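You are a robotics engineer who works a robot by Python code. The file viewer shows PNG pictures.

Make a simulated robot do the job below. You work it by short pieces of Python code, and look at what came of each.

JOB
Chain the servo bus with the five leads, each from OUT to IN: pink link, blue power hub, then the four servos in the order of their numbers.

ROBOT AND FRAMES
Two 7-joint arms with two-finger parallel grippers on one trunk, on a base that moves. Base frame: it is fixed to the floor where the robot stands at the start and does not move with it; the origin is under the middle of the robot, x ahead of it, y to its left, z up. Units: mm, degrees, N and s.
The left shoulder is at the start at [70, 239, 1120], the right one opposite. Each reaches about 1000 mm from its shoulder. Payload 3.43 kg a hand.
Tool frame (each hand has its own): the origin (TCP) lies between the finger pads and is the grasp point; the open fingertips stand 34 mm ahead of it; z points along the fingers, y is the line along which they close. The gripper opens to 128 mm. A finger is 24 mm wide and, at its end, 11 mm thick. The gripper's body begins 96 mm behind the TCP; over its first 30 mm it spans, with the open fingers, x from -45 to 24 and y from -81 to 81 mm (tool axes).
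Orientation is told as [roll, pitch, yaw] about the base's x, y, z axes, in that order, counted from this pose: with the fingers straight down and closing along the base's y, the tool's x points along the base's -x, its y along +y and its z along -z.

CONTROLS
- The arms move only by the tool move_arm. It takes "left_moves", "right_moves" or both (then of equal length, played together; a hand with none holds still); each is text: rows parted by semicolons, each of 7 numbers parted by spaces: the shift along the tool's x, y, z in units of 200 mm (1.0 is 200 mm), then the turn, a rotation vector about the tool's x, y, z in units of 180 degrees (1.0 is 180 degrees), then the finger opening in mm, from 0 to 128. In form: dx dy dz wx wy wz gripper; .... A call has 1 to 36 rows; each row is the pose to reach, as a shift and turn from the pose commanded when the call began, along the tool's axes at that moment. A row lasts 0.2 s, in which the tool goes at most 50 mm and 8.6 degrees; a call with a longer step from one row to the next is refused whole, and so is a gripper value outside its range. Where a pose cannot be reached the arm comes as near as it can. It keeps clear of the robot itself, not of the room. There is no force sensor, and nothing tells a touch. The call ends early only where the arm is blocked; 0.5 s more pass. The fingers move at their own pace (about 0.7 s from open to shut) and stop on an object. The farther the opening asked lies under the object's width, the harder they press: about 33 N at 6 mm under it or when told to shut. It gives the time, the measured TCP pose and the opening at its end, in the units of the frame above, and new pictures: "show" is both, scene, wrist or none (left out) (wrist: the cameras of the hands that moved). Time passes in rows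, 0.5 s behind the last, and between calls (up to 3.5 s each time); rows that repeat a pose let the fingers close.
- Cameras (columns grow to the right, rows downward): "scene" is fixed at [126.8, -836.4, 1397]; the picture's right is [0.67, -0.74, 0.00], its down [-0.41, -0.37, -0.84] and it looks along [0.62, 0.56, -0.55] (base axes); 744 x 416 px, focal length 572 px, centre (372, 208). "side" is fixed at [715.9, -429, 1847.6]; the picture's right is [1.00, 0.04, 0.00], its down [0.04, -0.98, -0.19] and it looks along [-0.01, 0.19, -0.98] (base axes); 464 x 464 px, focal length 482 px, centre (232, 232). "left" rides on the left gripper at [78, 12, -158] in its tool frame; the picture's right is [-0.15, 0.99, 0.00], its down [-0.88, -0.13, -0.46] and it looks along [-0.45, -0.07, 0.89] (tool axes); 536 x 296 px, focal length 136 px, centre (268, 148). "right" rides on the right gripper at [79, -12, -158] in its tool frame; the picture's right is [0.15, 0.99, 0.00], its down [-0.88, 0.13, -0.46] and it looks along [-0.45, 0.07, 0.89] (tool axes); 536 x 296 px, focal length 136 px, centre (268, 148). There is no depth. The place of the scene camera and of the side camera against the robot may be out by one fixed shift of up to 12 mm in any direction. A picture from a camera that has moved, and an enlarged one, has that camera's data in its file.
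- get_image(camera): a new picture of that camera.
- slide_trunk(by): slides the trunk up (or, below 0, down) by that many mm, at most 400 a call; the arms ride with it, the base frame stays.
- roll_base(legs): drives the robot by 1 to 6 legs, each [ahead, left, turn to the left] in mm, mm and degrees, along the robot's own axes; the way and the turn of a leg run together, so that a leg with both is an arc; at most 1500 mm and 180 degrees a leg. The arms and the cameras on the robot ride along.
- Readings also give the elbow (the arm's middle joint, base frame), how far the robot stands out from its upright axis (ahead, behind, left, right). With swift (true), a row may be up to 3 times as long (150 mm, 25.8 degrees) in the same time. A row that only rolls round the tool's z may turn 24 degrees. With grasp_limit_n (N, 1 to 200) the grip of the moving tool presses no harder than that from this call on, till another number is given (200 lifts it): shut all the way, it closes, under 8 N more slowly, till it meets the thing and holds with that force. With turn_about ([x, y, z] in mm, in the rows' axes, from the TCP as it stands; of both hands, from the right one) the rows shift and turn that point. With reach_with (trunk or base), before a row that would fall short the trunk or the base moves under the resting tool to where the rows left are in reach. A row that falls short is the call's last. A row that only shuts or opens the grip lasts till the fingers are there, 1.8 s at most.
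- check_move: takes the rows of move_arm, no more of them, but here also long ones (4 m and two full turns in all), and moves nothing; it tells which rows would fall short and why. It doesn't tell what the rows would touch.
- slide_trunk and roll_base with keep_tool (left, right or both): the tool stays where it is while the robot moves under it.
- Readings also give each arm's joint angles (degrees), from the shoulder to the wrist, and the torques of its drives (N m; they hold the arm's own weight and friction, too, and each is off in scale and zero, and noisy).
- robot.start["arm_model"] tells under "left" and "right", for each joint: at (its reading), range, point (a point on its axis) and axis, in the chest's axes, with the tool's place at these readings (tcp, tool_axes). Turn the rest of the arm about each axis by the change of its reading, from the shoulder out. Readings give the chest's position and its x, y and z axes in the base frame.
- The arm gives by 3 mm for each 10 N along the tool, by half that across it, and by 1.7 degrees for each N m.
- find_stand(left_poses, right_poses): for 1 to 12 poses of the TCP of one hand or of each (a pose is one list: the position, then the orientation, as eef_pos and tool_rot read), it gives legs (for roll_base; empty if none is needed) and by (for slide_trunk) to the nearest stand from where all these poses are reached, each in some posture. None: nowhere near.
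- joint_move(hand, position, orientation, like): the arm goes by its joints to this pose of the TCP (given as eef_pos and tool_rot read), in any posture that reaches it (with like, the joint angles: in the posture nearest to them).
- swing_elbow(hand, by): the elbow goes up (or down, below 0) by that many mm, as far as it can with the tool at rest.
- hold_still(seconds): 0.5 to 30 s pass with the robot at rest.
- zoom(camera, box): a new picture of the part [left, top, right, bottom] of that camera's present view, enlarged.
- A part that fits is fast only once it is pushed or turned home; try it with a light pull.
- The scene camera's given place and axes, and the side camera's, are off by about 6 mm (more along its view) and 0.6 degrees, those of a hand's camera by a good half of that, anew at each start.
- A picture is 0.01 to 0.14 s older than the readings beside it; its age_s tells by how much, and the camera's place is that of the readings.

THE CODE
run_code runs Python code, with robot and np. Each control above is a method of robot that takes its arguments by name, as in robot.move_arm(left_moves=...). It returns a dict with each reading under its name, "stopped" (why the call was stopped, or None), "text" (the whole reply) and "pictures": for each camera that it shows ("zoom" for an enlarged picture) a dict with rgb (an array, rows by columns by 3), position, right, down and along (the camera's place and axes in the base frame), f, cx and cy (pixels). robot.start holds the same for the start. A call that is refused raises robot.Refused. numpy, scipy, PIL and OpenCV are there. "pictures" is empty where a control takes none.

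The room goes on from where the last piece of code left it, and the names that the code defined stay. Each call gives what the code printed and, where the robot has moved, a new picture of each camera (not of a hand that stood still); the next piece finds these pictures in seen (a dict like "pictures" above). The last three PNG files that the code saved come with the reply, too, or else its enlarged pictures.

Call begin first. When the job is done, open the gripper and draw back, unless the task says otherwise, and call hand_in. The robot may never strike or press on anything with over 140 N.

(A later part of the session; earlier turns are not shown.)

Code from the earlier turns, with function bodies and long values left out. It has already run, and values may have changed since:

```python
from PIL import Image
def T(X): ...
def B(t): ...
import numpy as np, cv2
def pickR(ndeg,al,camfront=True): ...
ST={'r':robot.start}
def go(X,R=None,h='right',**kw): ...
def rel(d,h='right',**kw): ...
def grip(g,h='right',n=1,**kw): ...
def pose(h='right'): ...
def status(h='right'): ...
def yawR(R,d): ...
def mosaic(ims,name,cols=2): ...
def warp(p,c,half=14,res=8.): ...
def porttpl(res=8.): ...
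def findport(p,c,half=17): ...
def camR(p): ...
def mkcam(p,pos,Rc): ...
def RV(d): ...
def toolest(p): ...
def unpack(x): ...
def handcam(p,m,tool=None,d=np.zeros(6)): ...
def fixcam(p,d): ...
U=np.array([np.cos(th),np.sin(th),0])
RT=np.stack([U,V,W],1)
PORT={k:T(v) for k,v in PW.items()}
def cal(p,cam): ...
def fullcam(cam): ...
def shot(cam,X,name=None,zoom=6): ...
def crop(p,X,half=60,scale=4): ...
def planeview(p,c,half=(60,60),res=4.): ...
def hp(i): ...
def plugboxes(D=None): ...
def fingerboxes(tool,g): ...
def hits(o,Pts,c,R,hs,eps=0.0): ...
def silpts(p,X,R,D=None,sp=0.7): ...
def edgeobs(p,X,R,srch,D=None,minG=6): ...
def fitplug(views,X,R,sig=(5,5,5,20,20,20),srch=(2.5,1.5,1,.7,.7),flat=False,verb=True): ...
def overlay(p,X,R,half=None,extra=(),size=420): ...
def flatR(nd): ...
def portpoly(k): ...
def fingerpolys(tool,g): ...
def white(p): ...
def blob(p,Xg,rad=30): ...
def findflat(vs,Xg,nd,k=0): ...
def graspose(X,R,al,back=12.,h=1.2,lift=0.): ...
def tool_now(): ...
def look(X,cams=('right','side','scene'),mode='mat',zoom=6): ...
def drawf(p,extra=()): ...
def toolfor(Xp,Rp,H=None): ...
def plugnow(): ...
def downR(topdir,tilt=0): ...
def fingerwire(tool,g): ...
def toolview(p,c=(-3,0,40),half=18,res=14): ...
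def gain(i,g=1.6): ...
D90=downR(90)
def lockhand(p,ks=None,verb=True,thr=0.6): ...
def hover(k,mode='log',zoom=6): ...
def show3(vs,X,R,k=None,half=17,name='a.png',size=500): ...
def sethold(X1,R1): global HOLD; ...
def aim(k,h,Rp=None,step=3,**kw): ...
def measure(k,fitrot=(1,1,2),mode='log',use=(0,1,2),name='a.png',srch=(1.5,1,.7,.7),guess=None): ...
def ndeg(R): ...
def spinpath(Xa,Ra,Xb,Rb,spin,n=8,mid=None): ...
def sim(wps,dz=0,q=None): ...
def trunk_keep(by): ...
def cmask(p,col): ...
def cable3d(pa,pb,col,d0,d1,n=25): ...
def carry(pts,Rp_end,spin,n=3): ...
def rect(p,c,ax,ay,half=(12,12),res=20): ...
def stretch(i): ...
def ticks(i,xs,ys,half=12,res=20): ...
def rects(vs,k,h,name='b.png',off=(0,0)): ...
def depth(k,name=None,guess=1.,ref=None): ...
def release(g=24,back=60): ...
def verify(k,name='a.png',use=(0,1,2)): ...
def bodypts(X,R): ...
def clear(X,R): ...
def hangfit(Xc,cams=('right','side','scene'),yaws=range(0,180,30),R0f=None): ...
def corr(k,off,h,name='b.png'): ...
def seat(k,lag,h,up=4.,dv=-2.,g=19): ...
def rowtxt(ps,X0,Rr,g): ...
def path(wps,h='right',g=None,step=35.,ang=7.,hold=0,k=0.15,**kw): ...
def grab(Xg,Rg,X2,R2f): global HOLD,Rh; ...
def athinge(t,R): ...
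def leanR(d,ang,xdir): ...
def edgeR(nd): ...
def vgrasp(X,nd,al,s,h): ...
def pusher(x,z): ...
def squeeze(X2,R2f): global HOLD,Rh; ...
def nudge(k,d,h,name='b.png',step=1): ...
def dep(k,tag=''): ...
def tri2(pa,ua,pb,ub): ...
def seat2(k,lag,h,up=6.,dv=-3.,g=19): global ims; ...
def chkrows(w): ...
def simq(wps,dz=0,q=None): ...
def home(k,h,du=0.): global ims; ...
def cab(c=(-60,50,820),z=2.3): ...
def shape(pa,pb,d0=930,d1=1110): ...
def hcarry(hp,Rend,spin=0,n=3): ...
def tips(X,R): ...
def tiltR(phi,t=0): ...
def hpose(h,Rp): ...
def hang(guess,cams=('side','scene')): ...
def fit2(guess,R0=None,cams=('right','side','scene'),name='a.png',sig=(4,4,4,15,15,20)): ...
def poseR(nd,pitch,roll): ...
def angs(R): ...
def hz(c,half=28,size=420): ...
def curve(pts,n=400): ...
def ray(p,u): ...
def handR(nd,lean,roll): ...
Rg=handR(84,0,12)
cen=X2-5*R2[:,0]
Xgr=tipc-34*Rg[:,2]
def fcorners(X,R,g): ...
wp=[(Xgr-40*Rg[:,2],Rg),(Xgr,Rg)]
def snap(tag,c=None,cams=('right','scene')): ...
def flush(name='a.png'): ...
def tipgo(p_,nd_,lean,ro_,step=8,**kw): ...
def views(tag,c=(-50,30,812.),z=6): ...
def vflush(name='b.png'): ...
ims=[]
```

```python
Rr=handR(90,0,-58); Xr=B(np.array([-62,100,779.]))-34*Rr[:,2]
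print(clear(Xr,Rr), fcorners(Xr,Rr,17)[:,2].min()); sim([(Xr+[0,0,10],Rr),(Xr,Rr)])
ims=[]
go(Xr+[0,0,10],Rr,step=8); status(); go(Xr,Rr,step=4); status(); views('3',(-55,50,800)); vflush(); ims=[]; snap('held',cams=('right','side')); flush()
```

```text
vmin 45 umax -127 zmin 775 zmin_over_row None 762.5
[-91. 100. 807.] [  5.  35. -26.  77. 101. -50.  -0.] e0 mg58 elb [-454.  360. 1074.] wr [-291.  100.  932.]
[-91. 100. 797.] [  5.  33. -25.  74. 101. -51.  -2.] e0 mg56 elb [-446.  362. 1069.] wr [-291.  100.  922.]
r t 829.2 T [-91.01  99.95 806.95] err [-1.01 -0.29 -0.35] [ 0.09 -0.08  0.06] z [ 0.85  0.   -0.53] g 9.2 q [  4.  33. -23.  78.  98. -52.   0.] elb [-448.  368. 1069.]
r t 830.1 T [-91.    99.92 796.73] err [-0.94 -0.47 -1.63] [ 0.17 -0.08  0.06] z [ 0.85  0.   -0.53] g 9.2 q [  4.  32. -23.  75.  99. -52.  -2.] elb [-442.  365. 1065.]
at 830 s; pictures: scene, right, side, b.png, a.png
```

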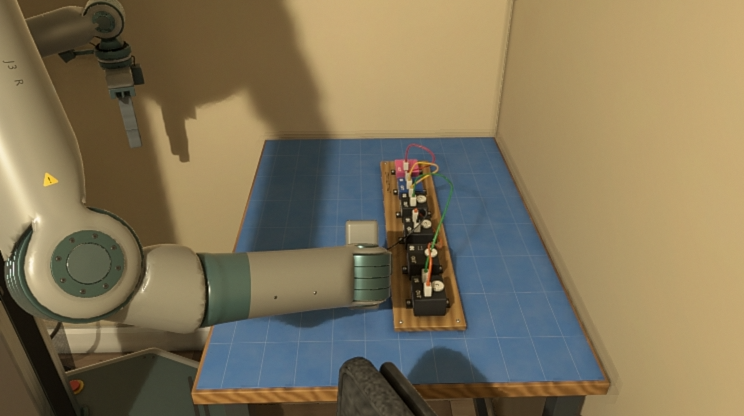

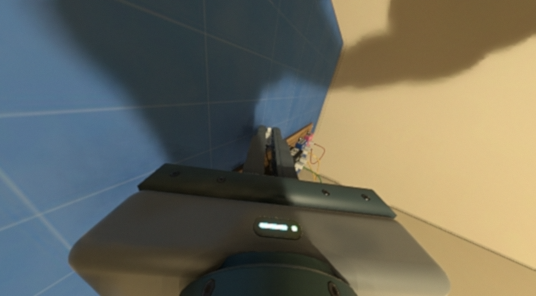

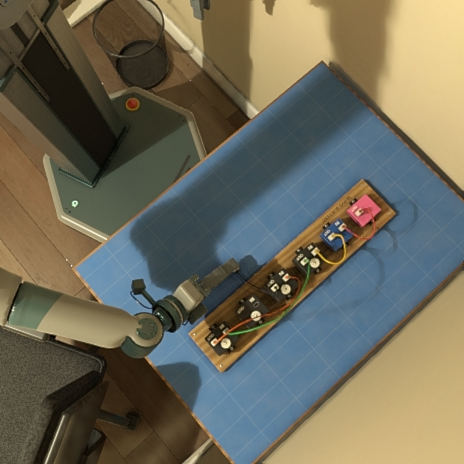

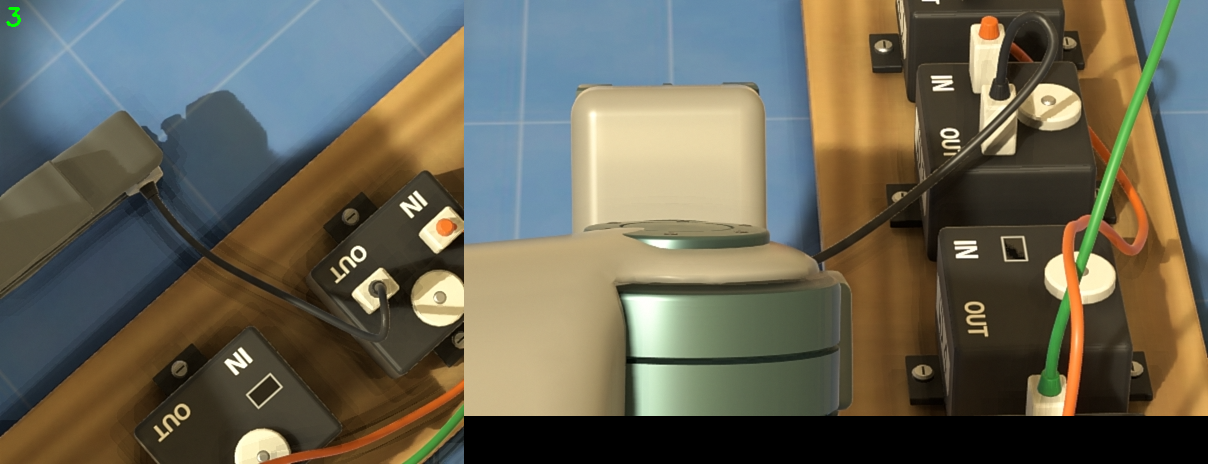

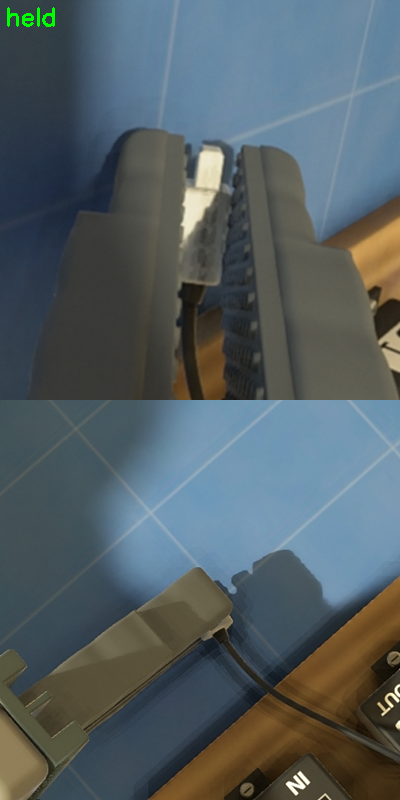

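```python
ims=[]; cc=[-62,97,775]
rel([0,0,0.8],k=0)
grip(13); snap('13',cc,cams=('right','side'))
grip(16); snap('16',cc,cams=('right','side'))
rel([-6,0,1],step=2,k=0); snap('-6',cc,cams=('right','side'))
rel([-10,0,3],step=3,k=0); snap('-16',cc,cams=('right','side')); flush(); status()
```

```text
r t 834.2 T [-107.     99.92  801.53] err [-0.05  1.05 -1.03] [ 0.17 -0.19 -0.14] z [ 0.85  0.   -0.53] g 16.3 q [  4.  34. -22.  76. 100. -53.  -2.] elb [-456.  369. 1068.]
at 834 s; pictures: scene, right, side, a.png
```

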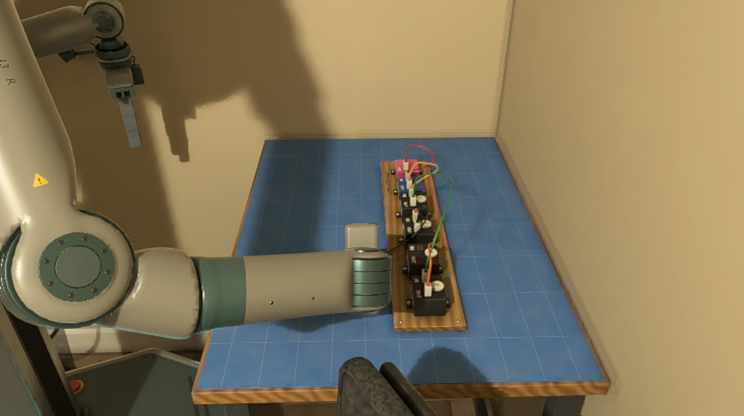

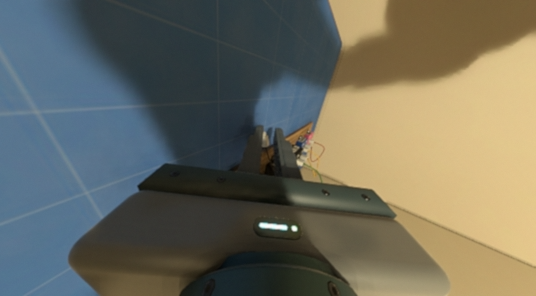

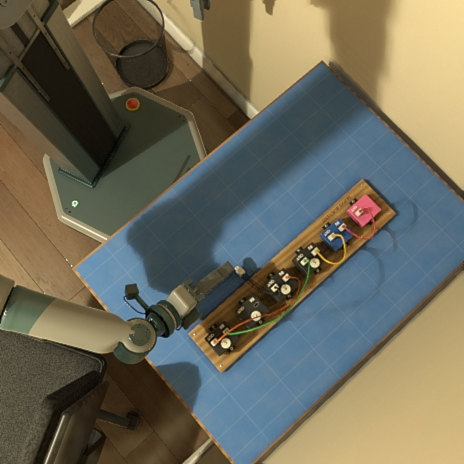

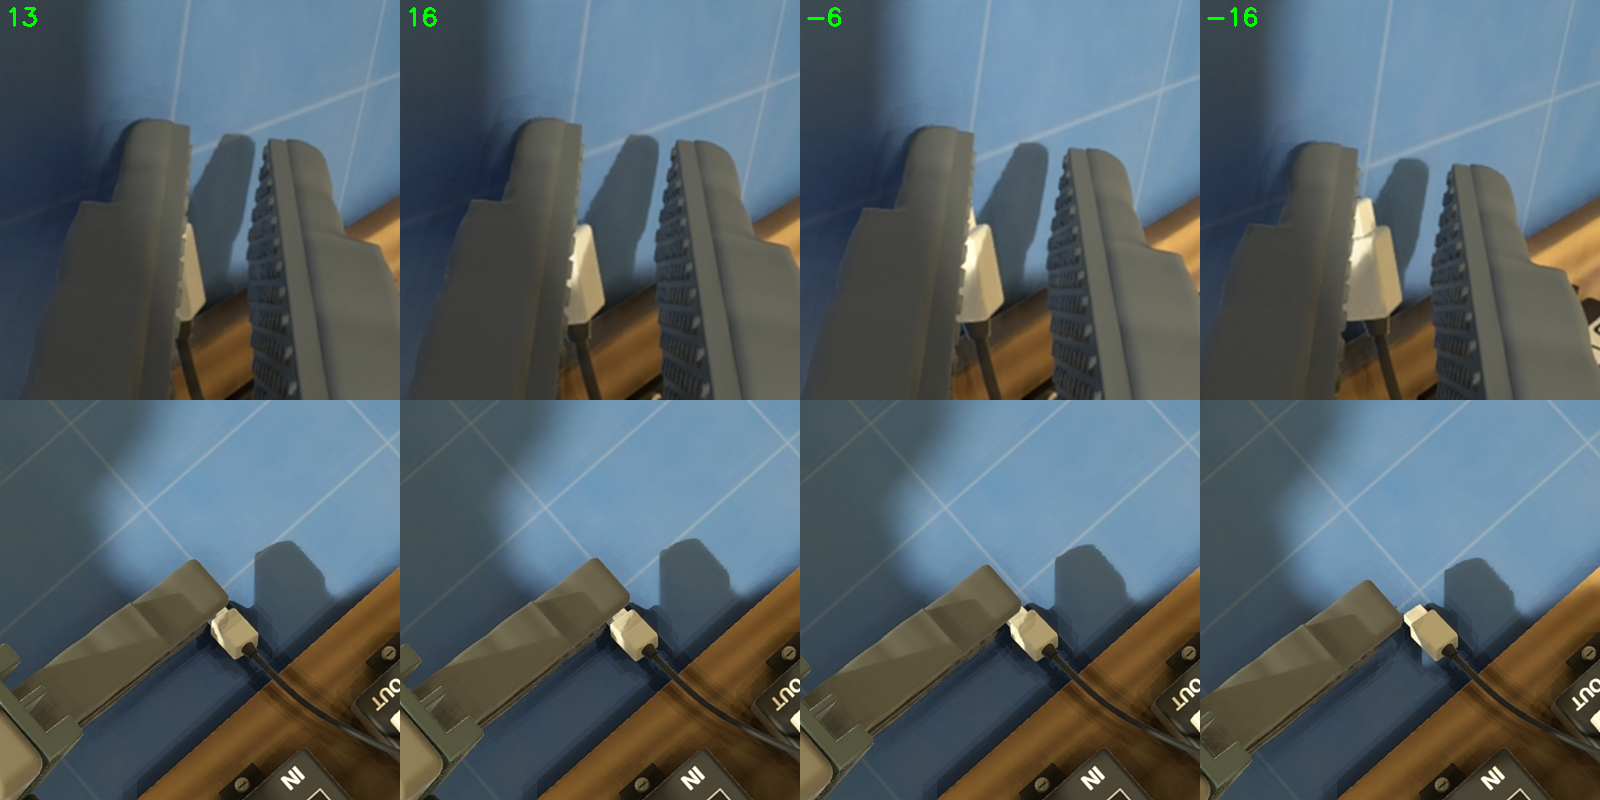

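```python
rel([-5,5,25],step=8); go(B(np.array([-75,115,870.])),handR(90,-10,-25),step=20); go(B(np.array([-55,115,880.])),pickR(92,-25),step=20); status()
vs=cab(np.array([-55,50,795.]),6)
for ro_,nm in ((-60,'a.png'),(-130,'c.png')):
    X2,R2=fit2(np.array([-62,88,767.]),poseR(95,10,ro_),sig=(6,8,4,25,15,15),name=nm); print(T(X2),angs(R2))
```

```text
r t 838.5 T [-54.97 115.05 880.16] err [0.18 0.28 0.94] [-0.18  0.15 -0.1 ] z [ 0.01 -0.42 -0.91] g 16.3 q [ 16.  28. -48. 112.   7. -93.  70.] elb [-380.  317. 1060.]
plug [-60.8   85.71 765.61] n [-0.    0.93 -0.38] w [-0.56 -0.31 -0.76]  right:90/0.19/-0.10 side:82/0.15/-0.05 scene:78/0.09/-0.05
normal az 165.6
[-60.8   85.71 765.61] [ 90.1  22.2 -55.6]
plug [-60.77  85.01 765.78] n [ 0.01  0.92 -0.39] w [ 0.59 -0.32 -0.75]  right:94/0.10/-0.05 side:75/0.32/-0.12 scene:77/0.16/-0.15
normal az -164.7
[-60.77  85.01 765.78] [  89.6   22.7 -126. ]
at 839 s; pictures: scene, right, side, b.png, a.png, c.png
```

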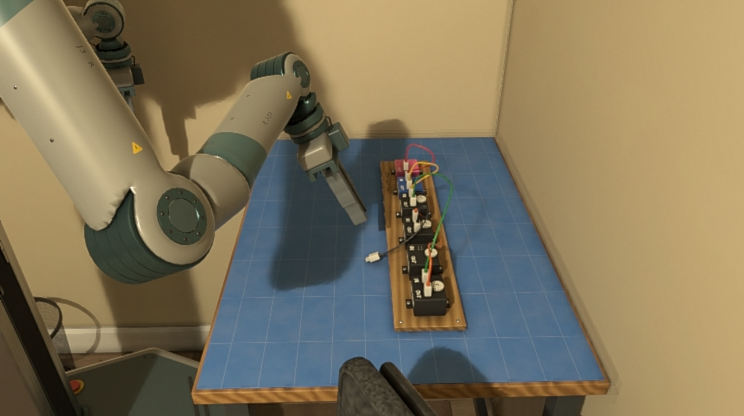

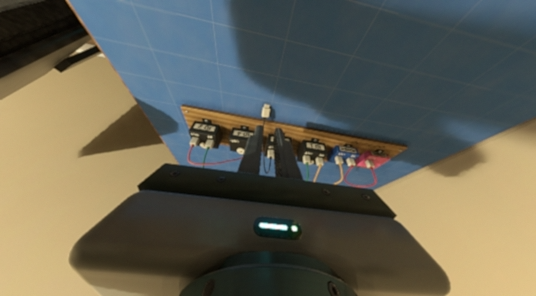

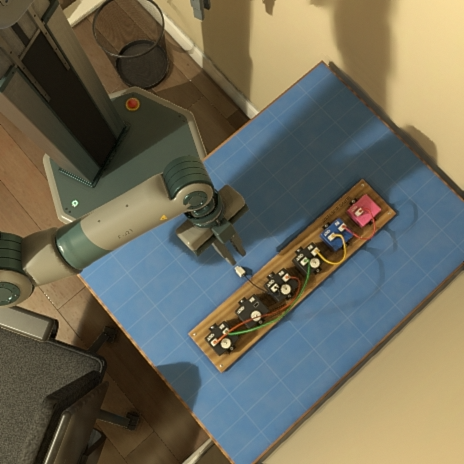

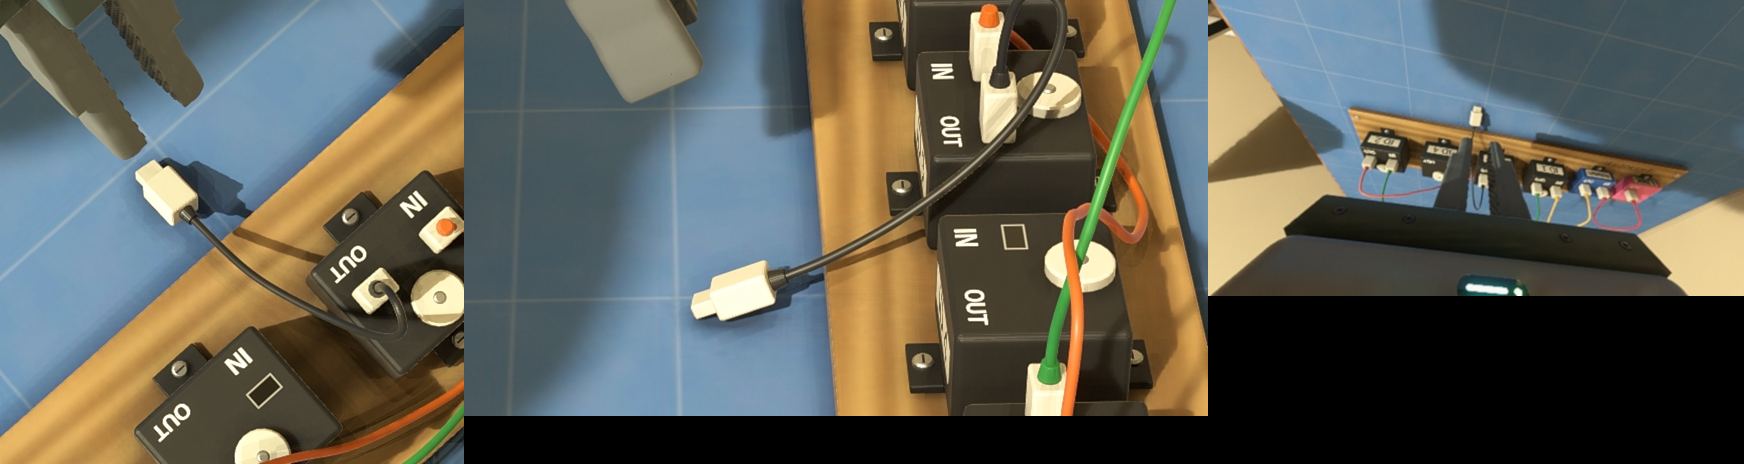

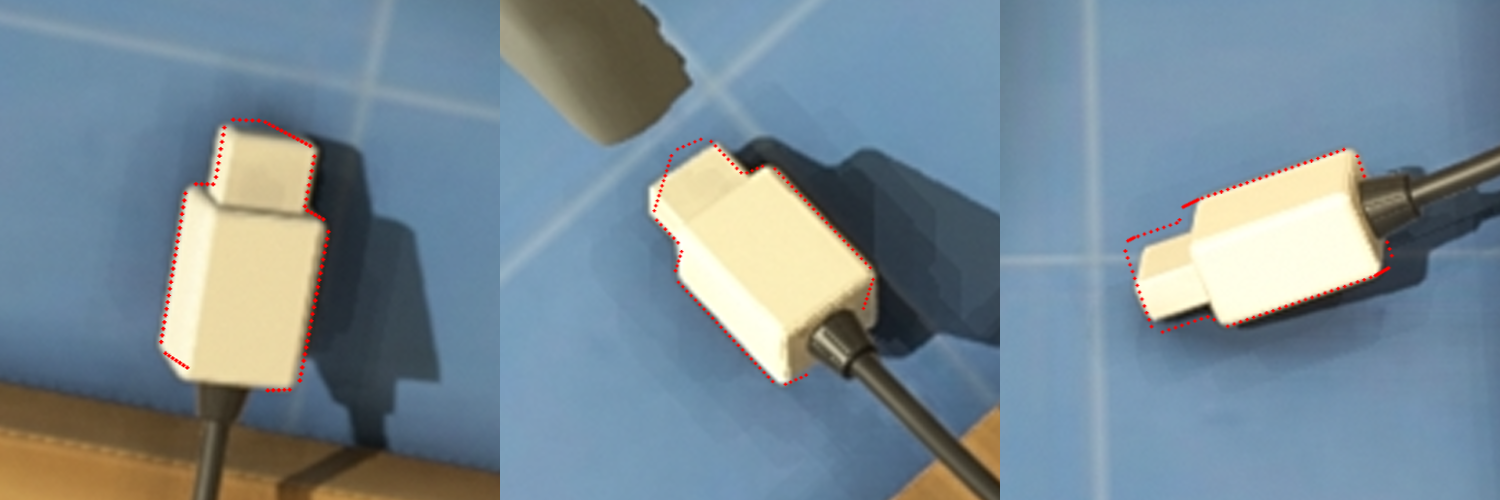

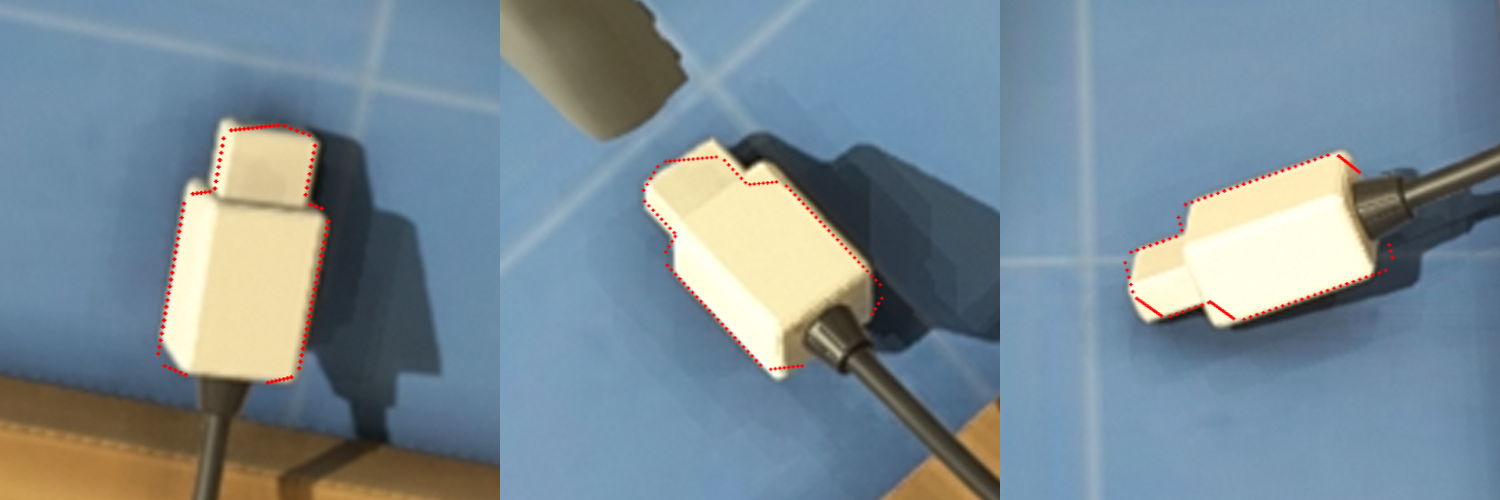

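```python
X2,R2=fit2(np.array([-60.8,85.5,765.5]),poseR(90,22,20),sig=(4,4,4,20,15,15),name='a.png'); print(T(X2),angs(R2))
```

```text
plug [-60.75  85.39 765.73] n [ 0.    0.93 -0.38] w [-0.96  0.11  0.26]  right:107/0.19/0.11 side:105/0.13/0.03 scene:104/0.05/0.02
normal az 52.2
[-60.75  85.39 765.73] [90.  22.1 16.3]
at 839 s; pictures: a.png
```

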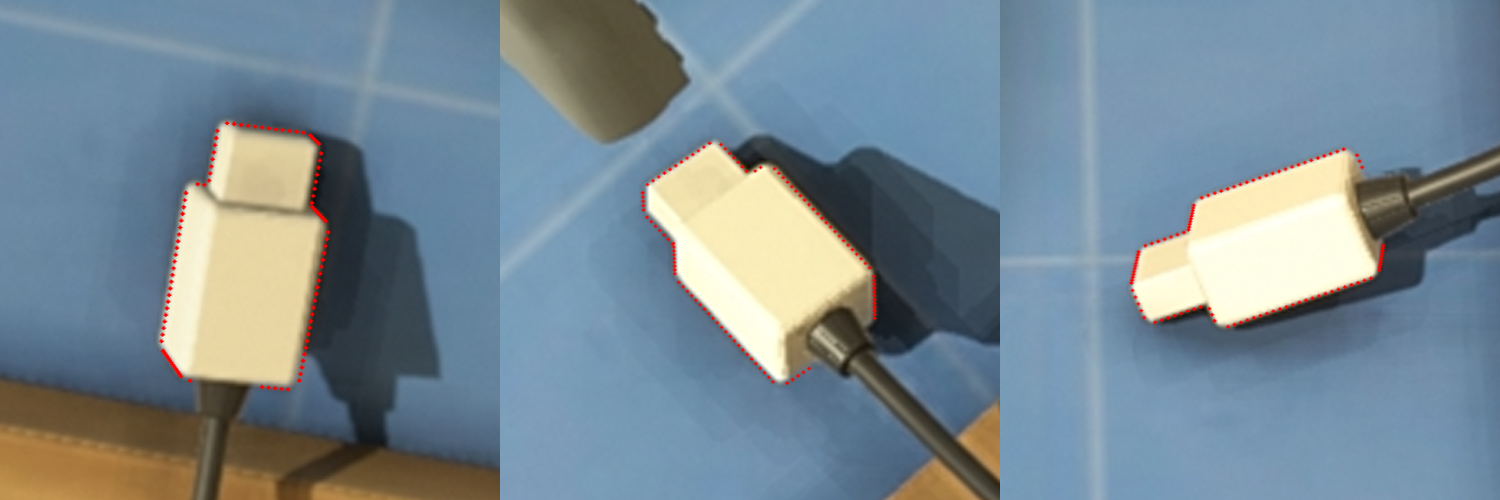

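```python
R2g=poseR(90,22,10)
# keep the rear of the body centred between the fingers
X2g=X2-11*R2[:,0]+11*R2g[:,0]
Xgr,Rg=graspose(X2g,R2g,40,back=17,h=-2.3)
print(T(Xgr),(Rg.T@RT).round(2),clear(Xgr,Rg)); print(fcorners(Xgr,Rg,23))
Hh=(Rg.T@(X2g-Xgr),Rg.T@R2g)
Xe,Re=toolfor(B(PORT['C_in']+[0,0,12]),D90,Hh)
sim([(Xgr-35*Rg[:,2],Rg),(Xgr,Rg),(Xe,Re)]); print(clear(Xe,Re)); print(fcorners(*toolfor(B(PORT['C_in']),D90,Hh),12))
```

```text
[-56.16  67.66 801.02] [[ 0.11  0.95  0.3 ]
 [ 0.98 -0.07 -0.16]
 [-0.13  0.31 -0.94]] vmin -72 umax 53 zmin 870 zmin_over_row 870.0
[[-73.4  67.7 767.3]
 [-84.2  68.4 769.1]
 [-50.7  66.2 763.6]
 [-39.9  65.5 761.8]
 [-70.7  90.4 774.5]
 [-81.5  91.1 776.3]
 [-48.   88.9 770.8]
 [-37.2  88.2 769. ]]
[-52.  57. 834.] [  37.   17.  -42.   64.   44. -103.   54.] e0 mg12 elb [-257.  218. 1110.] wr [ -20.  -17. 1056.]
[-56.  68. 801.] [ 36.  17. -45.  61.  45. -98.  54.] e0 mg17 elb [-259.  224. 1105.] wr [ -25.   -6. 1023.]
[-85.  26. 847.] [ 16.  31. -55.  99. -19. -73.  85.] e0 mg42 elb [-397.  317. 1067.] wr [-85. 207. 999.]
vmin 69 umax 1 zmin 864 zmin_over_row None
[[ -91.1   -7.3  822.7]
 [-102.1   -7.3  822.7]
 [ -79.1   -7.3  822.7]
 [ -68.1   -7.3  822.7]
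 [ -91.1    8.1  804.3]
 [-102.1    8.1  804.3]
 [ -79.1    8.1  804.3]
 [ -68.1    8.1  804.3]]
at 839 s; pictures: none, as the robot has not moved
```

```python
ims=[]; cc=T(X2-8*R2[:,0])
path([(B(np.array([-52,80,850.])),handR(88,5,5)),(Xgr-30*Rg[:,2],Rg)],g=23,step=15); go(Xgr-15*Rg[:,2],Rg,step=6); status(); snap('15 up',cc); flush()
```

```text
r t 841.8 T [-53.98  62.87 815.38] err [ 1.05 -0.48  1.42] [ 0.04 -0.02 -0.1 ] z [-0.13  0.31 -0.94] g 23.2 q [  34.   16.  -39.   63.   40. -103.   53.] elb [-254.  230. 1097.]
at 842 s; pictures: scene, right, side, a.png
```

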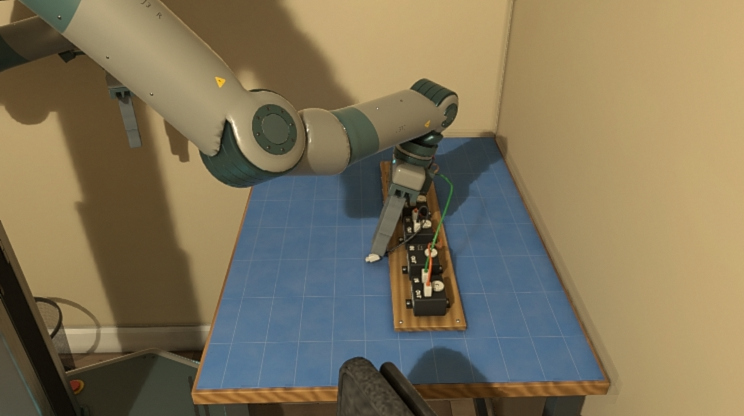

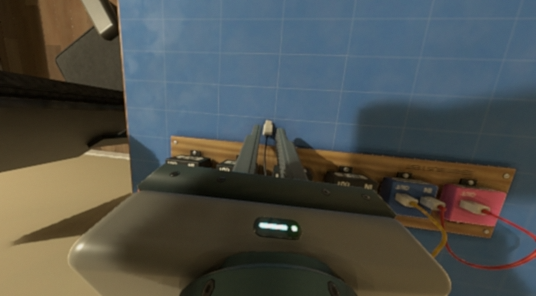

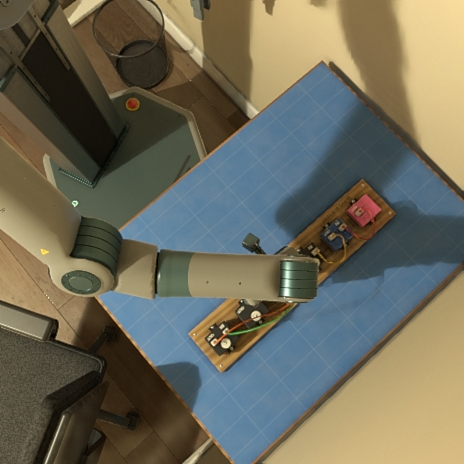

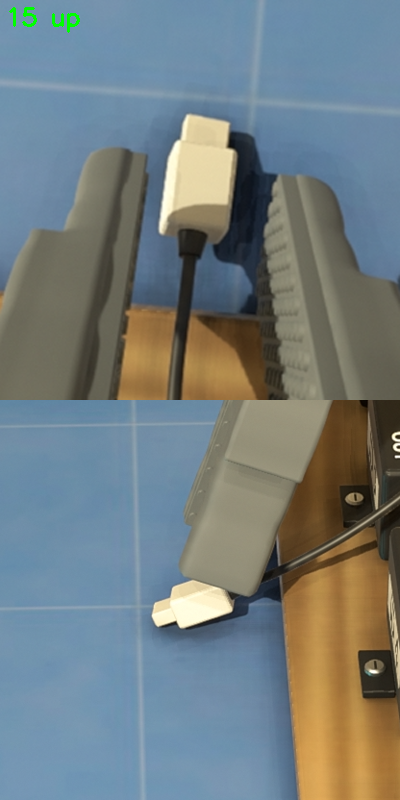

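```python
ims=[]
go(Xgr-0.6*U,Rg,step=5); status(); snap('down',cc); grip(19); snap('19',cc); grip(15.5); snap('15.5',cc); status(); flush()
```

```text
r t 843.1 T [-56.67  67.49 801.05] err [ 0.52 -0.94  0.15] [ 0.04 -0.02 -0.01] z [-0.13  0.31 -0.94] g 23.2 q [  34.   15.  -39.   62.   40. -101.   52.] elb [-255.  234. 1095.]
r t 844.2 T [-56.67  67.49 801.05] err [ 0.39 -1.36  0.15] [ 0.15  0.07 -0.08] z [-0.13  0.31 -0.94] g 15.0 q [  34.   15.  -39.   62.   40. -101.   52.] elb [-255.  234. 1093.]
at 844 s; pictures: scene, right, side, a.png
```

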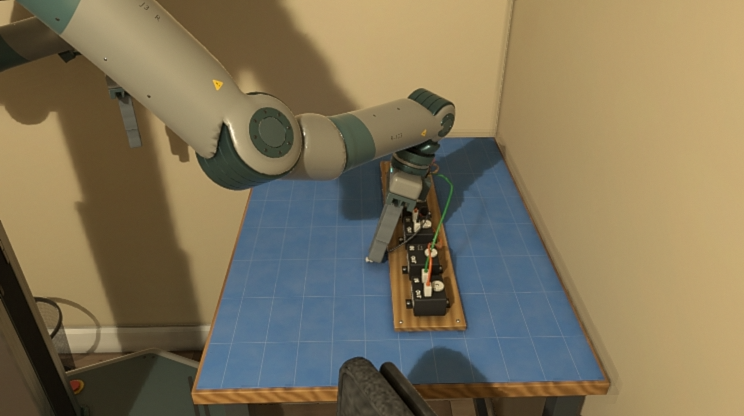

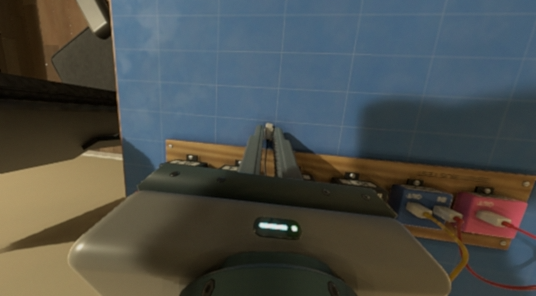

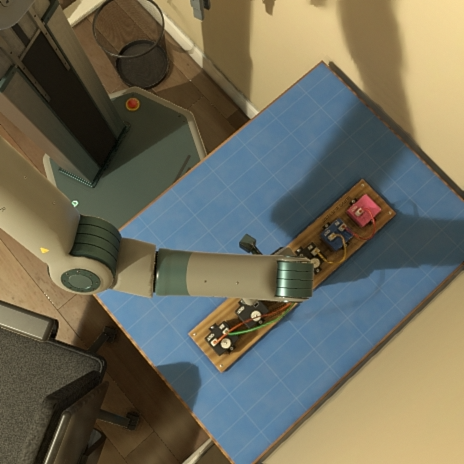

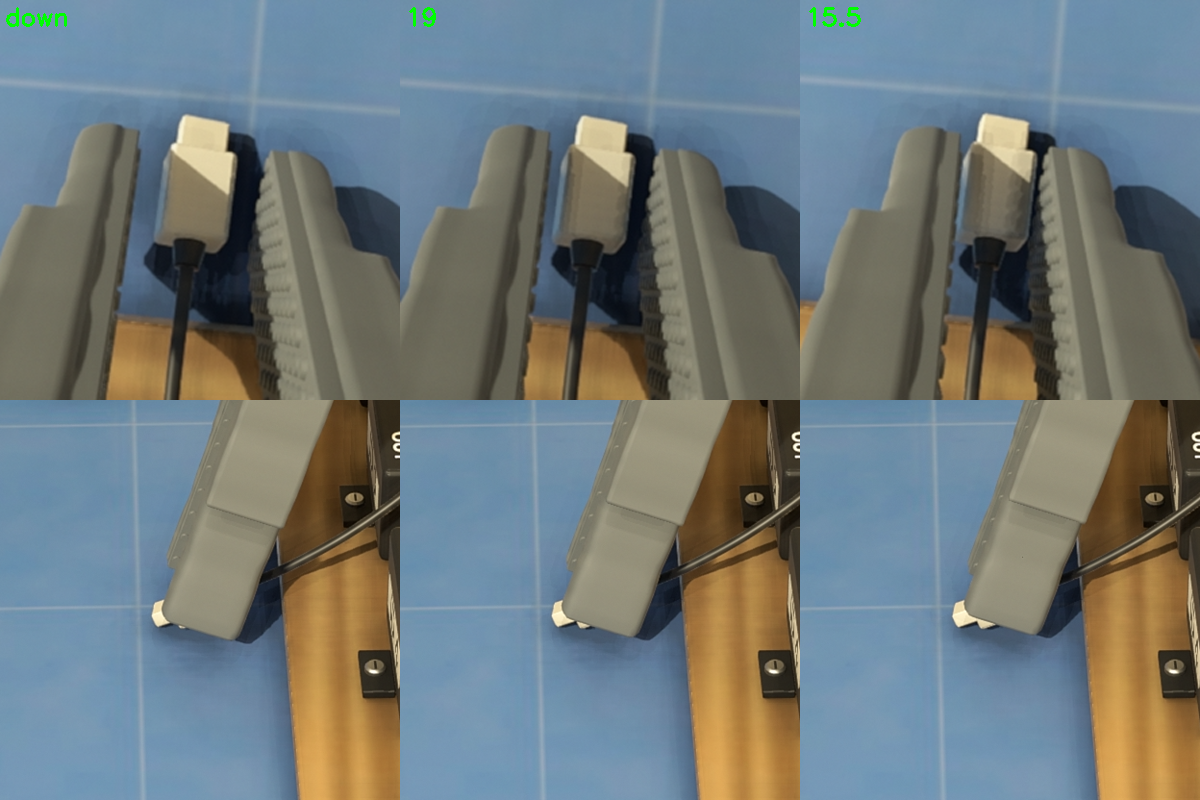

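```python
squeeze(X2g,R2g)
rel([0,0,8],step=3)
Xp,Rp=plugnow()
Rn=poseR(90,50,0)
go(*hpose([-64,70,800],Rn),step=8); status()
Xp,Rp=plugnow(); X1,R1=fit2(T(Xp),Rp,sig=(3,3,3,3,8,3)); print('cmd',T(Xp),angs(Rp),'fit',T(X1),angs(R1))
vs=cab(np.array([-55,30,812.]),6)
```

```text
r t 846.0 T [-56.67  67.49 801.05] err [ 0.87 -0.71  0.55] [-0.25  0.11 -0.18] z [-0.13  0.31 -0.94] g 11.9 q [  34.   15.  -39.   62.   39. -101.   52.] elb [-252.  235. 1093.]
r t 848.6 T [-63.82  84.47 823.79] err [ 1.05 -0.18  0.61] [-0.01  0.09  0.05] z [-0.   -0.17 -0.98] g 11.9 q [ 20.  26. -43.  96.  23. -89.  62.] elb [-358.  296. 1064.]
plug [-63.3   83.85 783.9 ] n [-0.    0.62 -0.78] w [-1.   -0.01 -0.01]  right:29/0.03/-0.01 scene:7/0.04/0.03
normal az 90.9
cmd [-63.82  83.47 784.02] [90. 50.  0.] fit [-63.3   83.85 783.9 ] [90.2 51.5 -0.6]
at 849 s; pictures: scene, right, side, a.png, b.png
```

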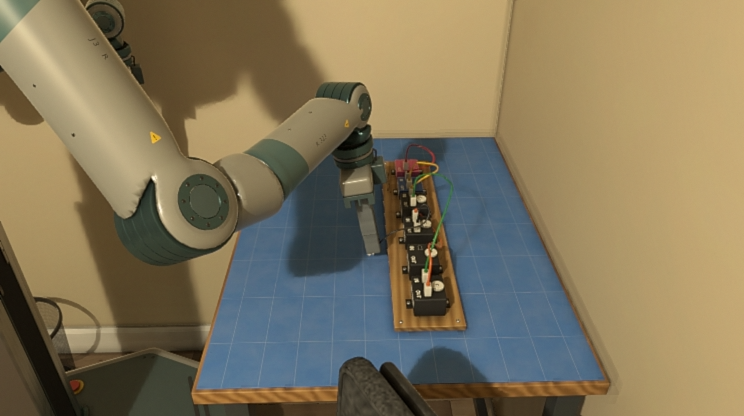

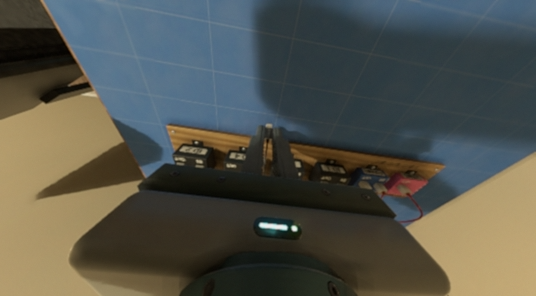

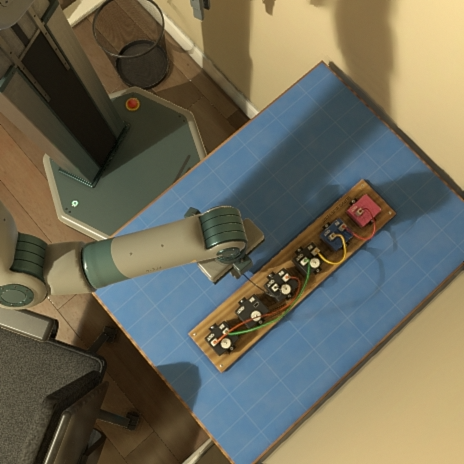

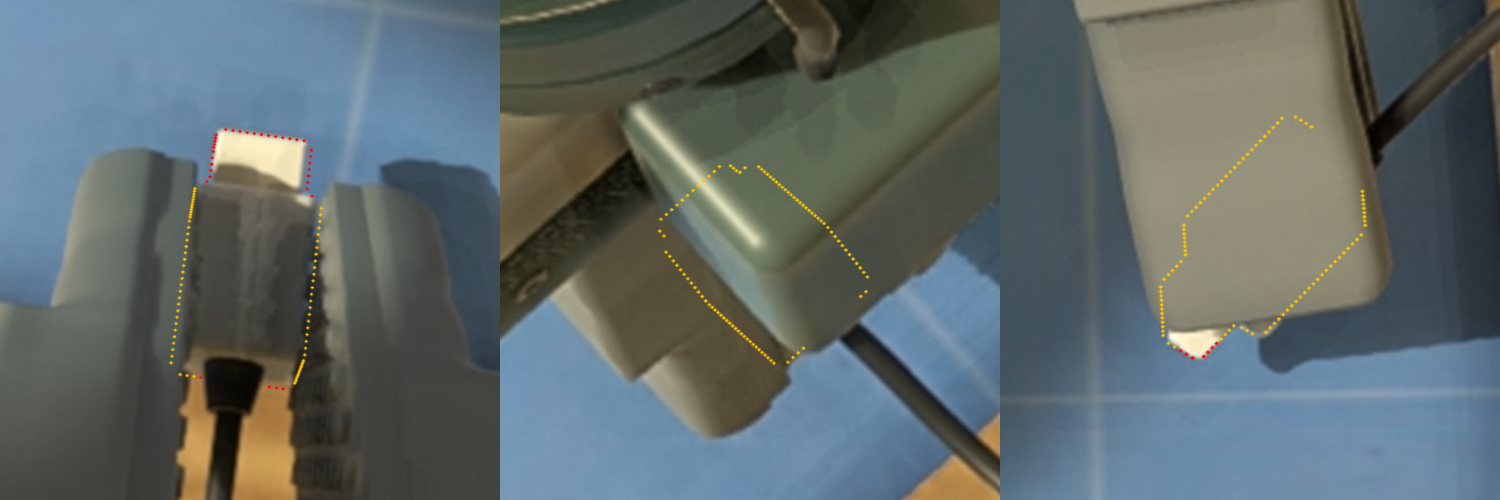

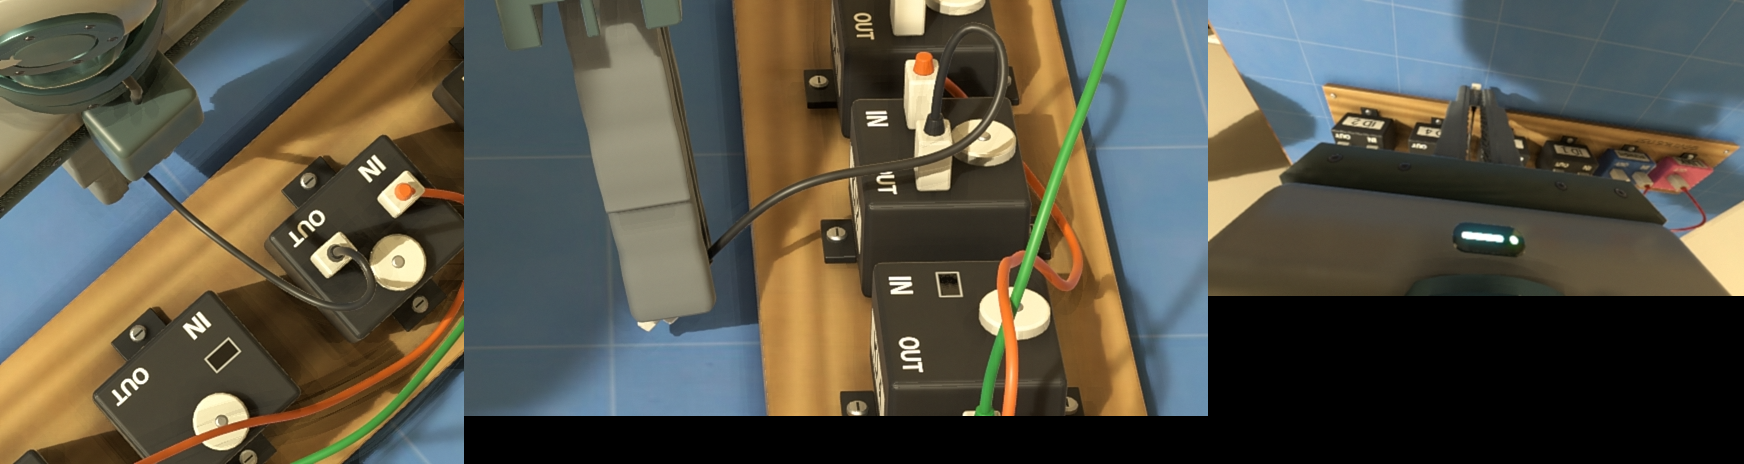

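```python
ims=[]
go(*hpose([-75,60,835],poseR(90,65,0)),step=10); views('1',(-60,15,830))
go(*hpose([-85,35,855],poseR(90,82,0)),step=10); views('2',(-60,15,830)); status(); vflush()
```

```text
r t 851.1 T [-84.94  60.11 867.52] err [0.34 1.47 0.68] [ 0.08  0.   -0.03] z [-0.   -0.67 -0.74] g 11.8 q [ 12.  30. -49. 108. -11. -80.  75.] elb [-405.  334. 1060.]
at 851 s; pictures: scene, right, side, b.png
```

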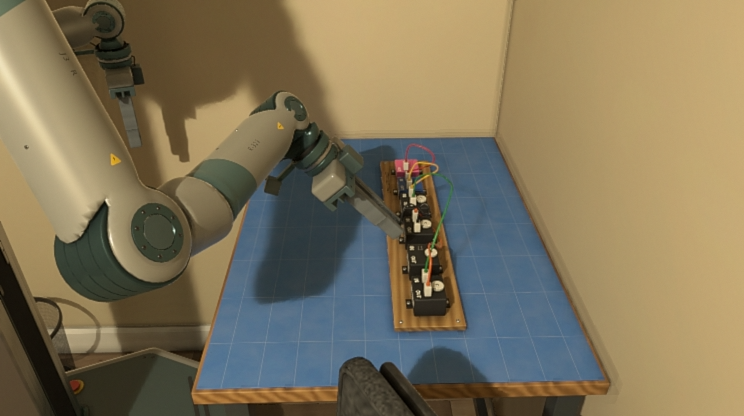

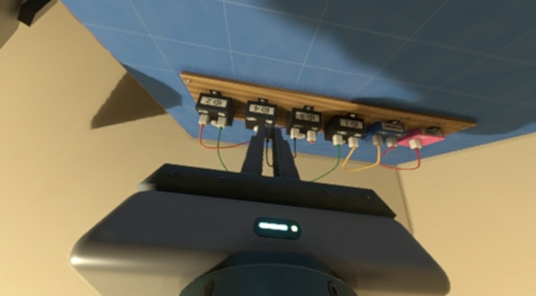

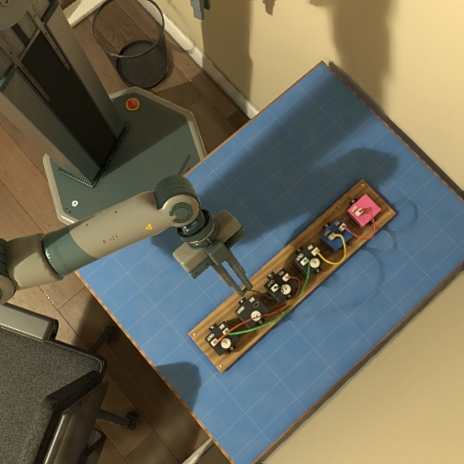

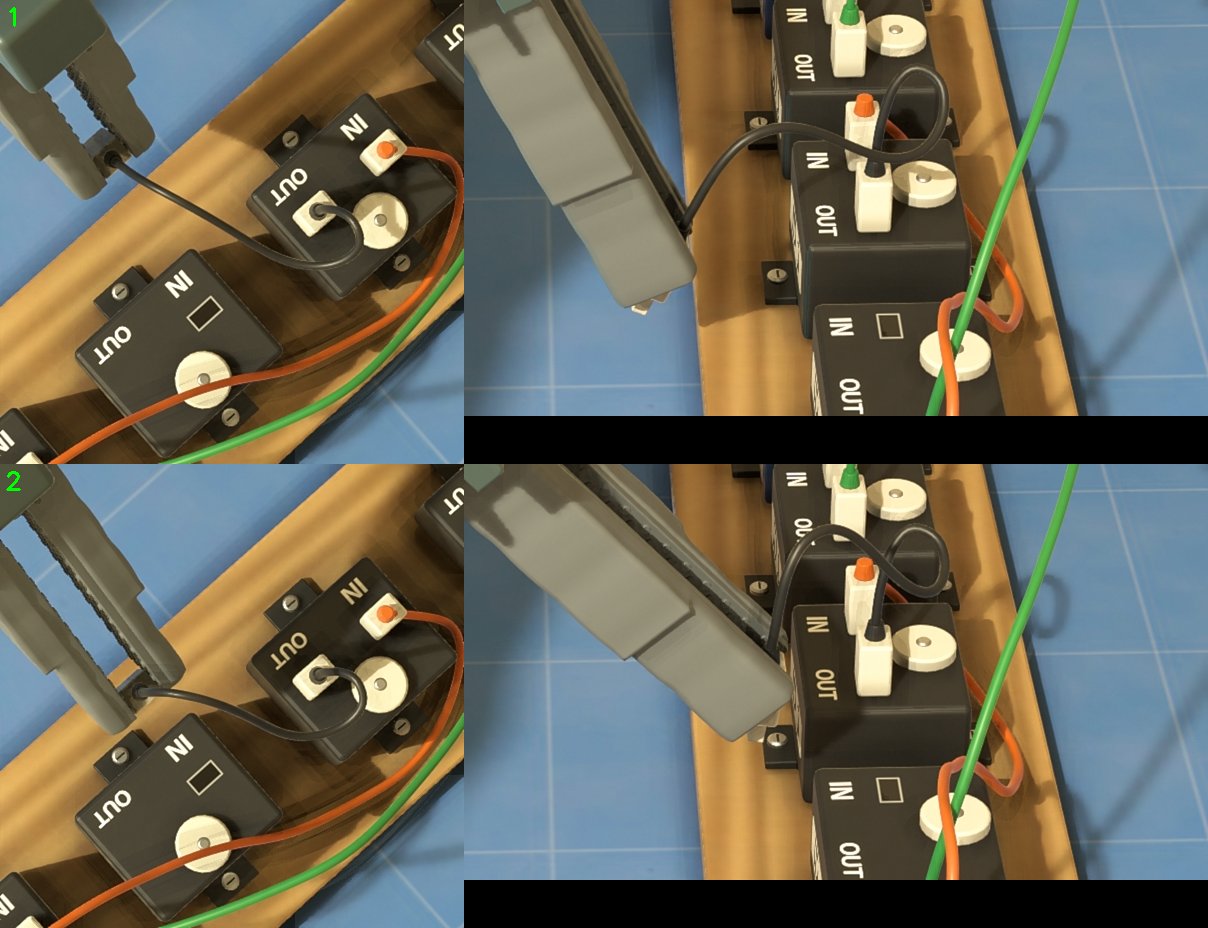

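```python
k='C_in'
go(*toolfor(B(PORT[k]+[0,8,22]),D90),step=8); aim(k,13); status()
X1,R1=measure(k,fitrot=(1,4,3),srch=(2.5,1.5,1,.7,.7)); print(angs(R1), (R1.T@RT).round(3)); rects(ST['vs'],k,13,'c.png')
vs=cab(np.array([-60,0,830.]),6)
```

```text
r t 853.6 T [-85.05  26.33 848.54] err [-0.56  0.07 -0.44] [-0.31 -0.06  0.05] z [ 0.   -0.77 -0.64] g 11.8 q [ 13.  29. -50.  99. -21. -72.  81.] elb [-395.  339. 1056.]
no ports
plug [-85.05  -0.95 817.49] n [ 0.01 -0.01 -1.  ] w [-1.    0.01 -0.01]  right:30/0.24/0.18 side:46/0.07/-0.07 scene:33/0.08/-0.00
cmd [ 0.  0. 13.] offset [-0.   -0.95 11.78] tip [ 0.04 -1.03  4.78] tq [12.65, 3.68, 4.58, 7.65, -0.79, 0.19, 0.13]
[ -61.9   89.2 -151.5] [[ 0.01 -0.01 -1.  ]
 [-1.    0.01 -0.01]
 [ 0.01  1.   -0.01]]
at 854 s; pictures: scene, right, side, a.png, c.png, b.png
```

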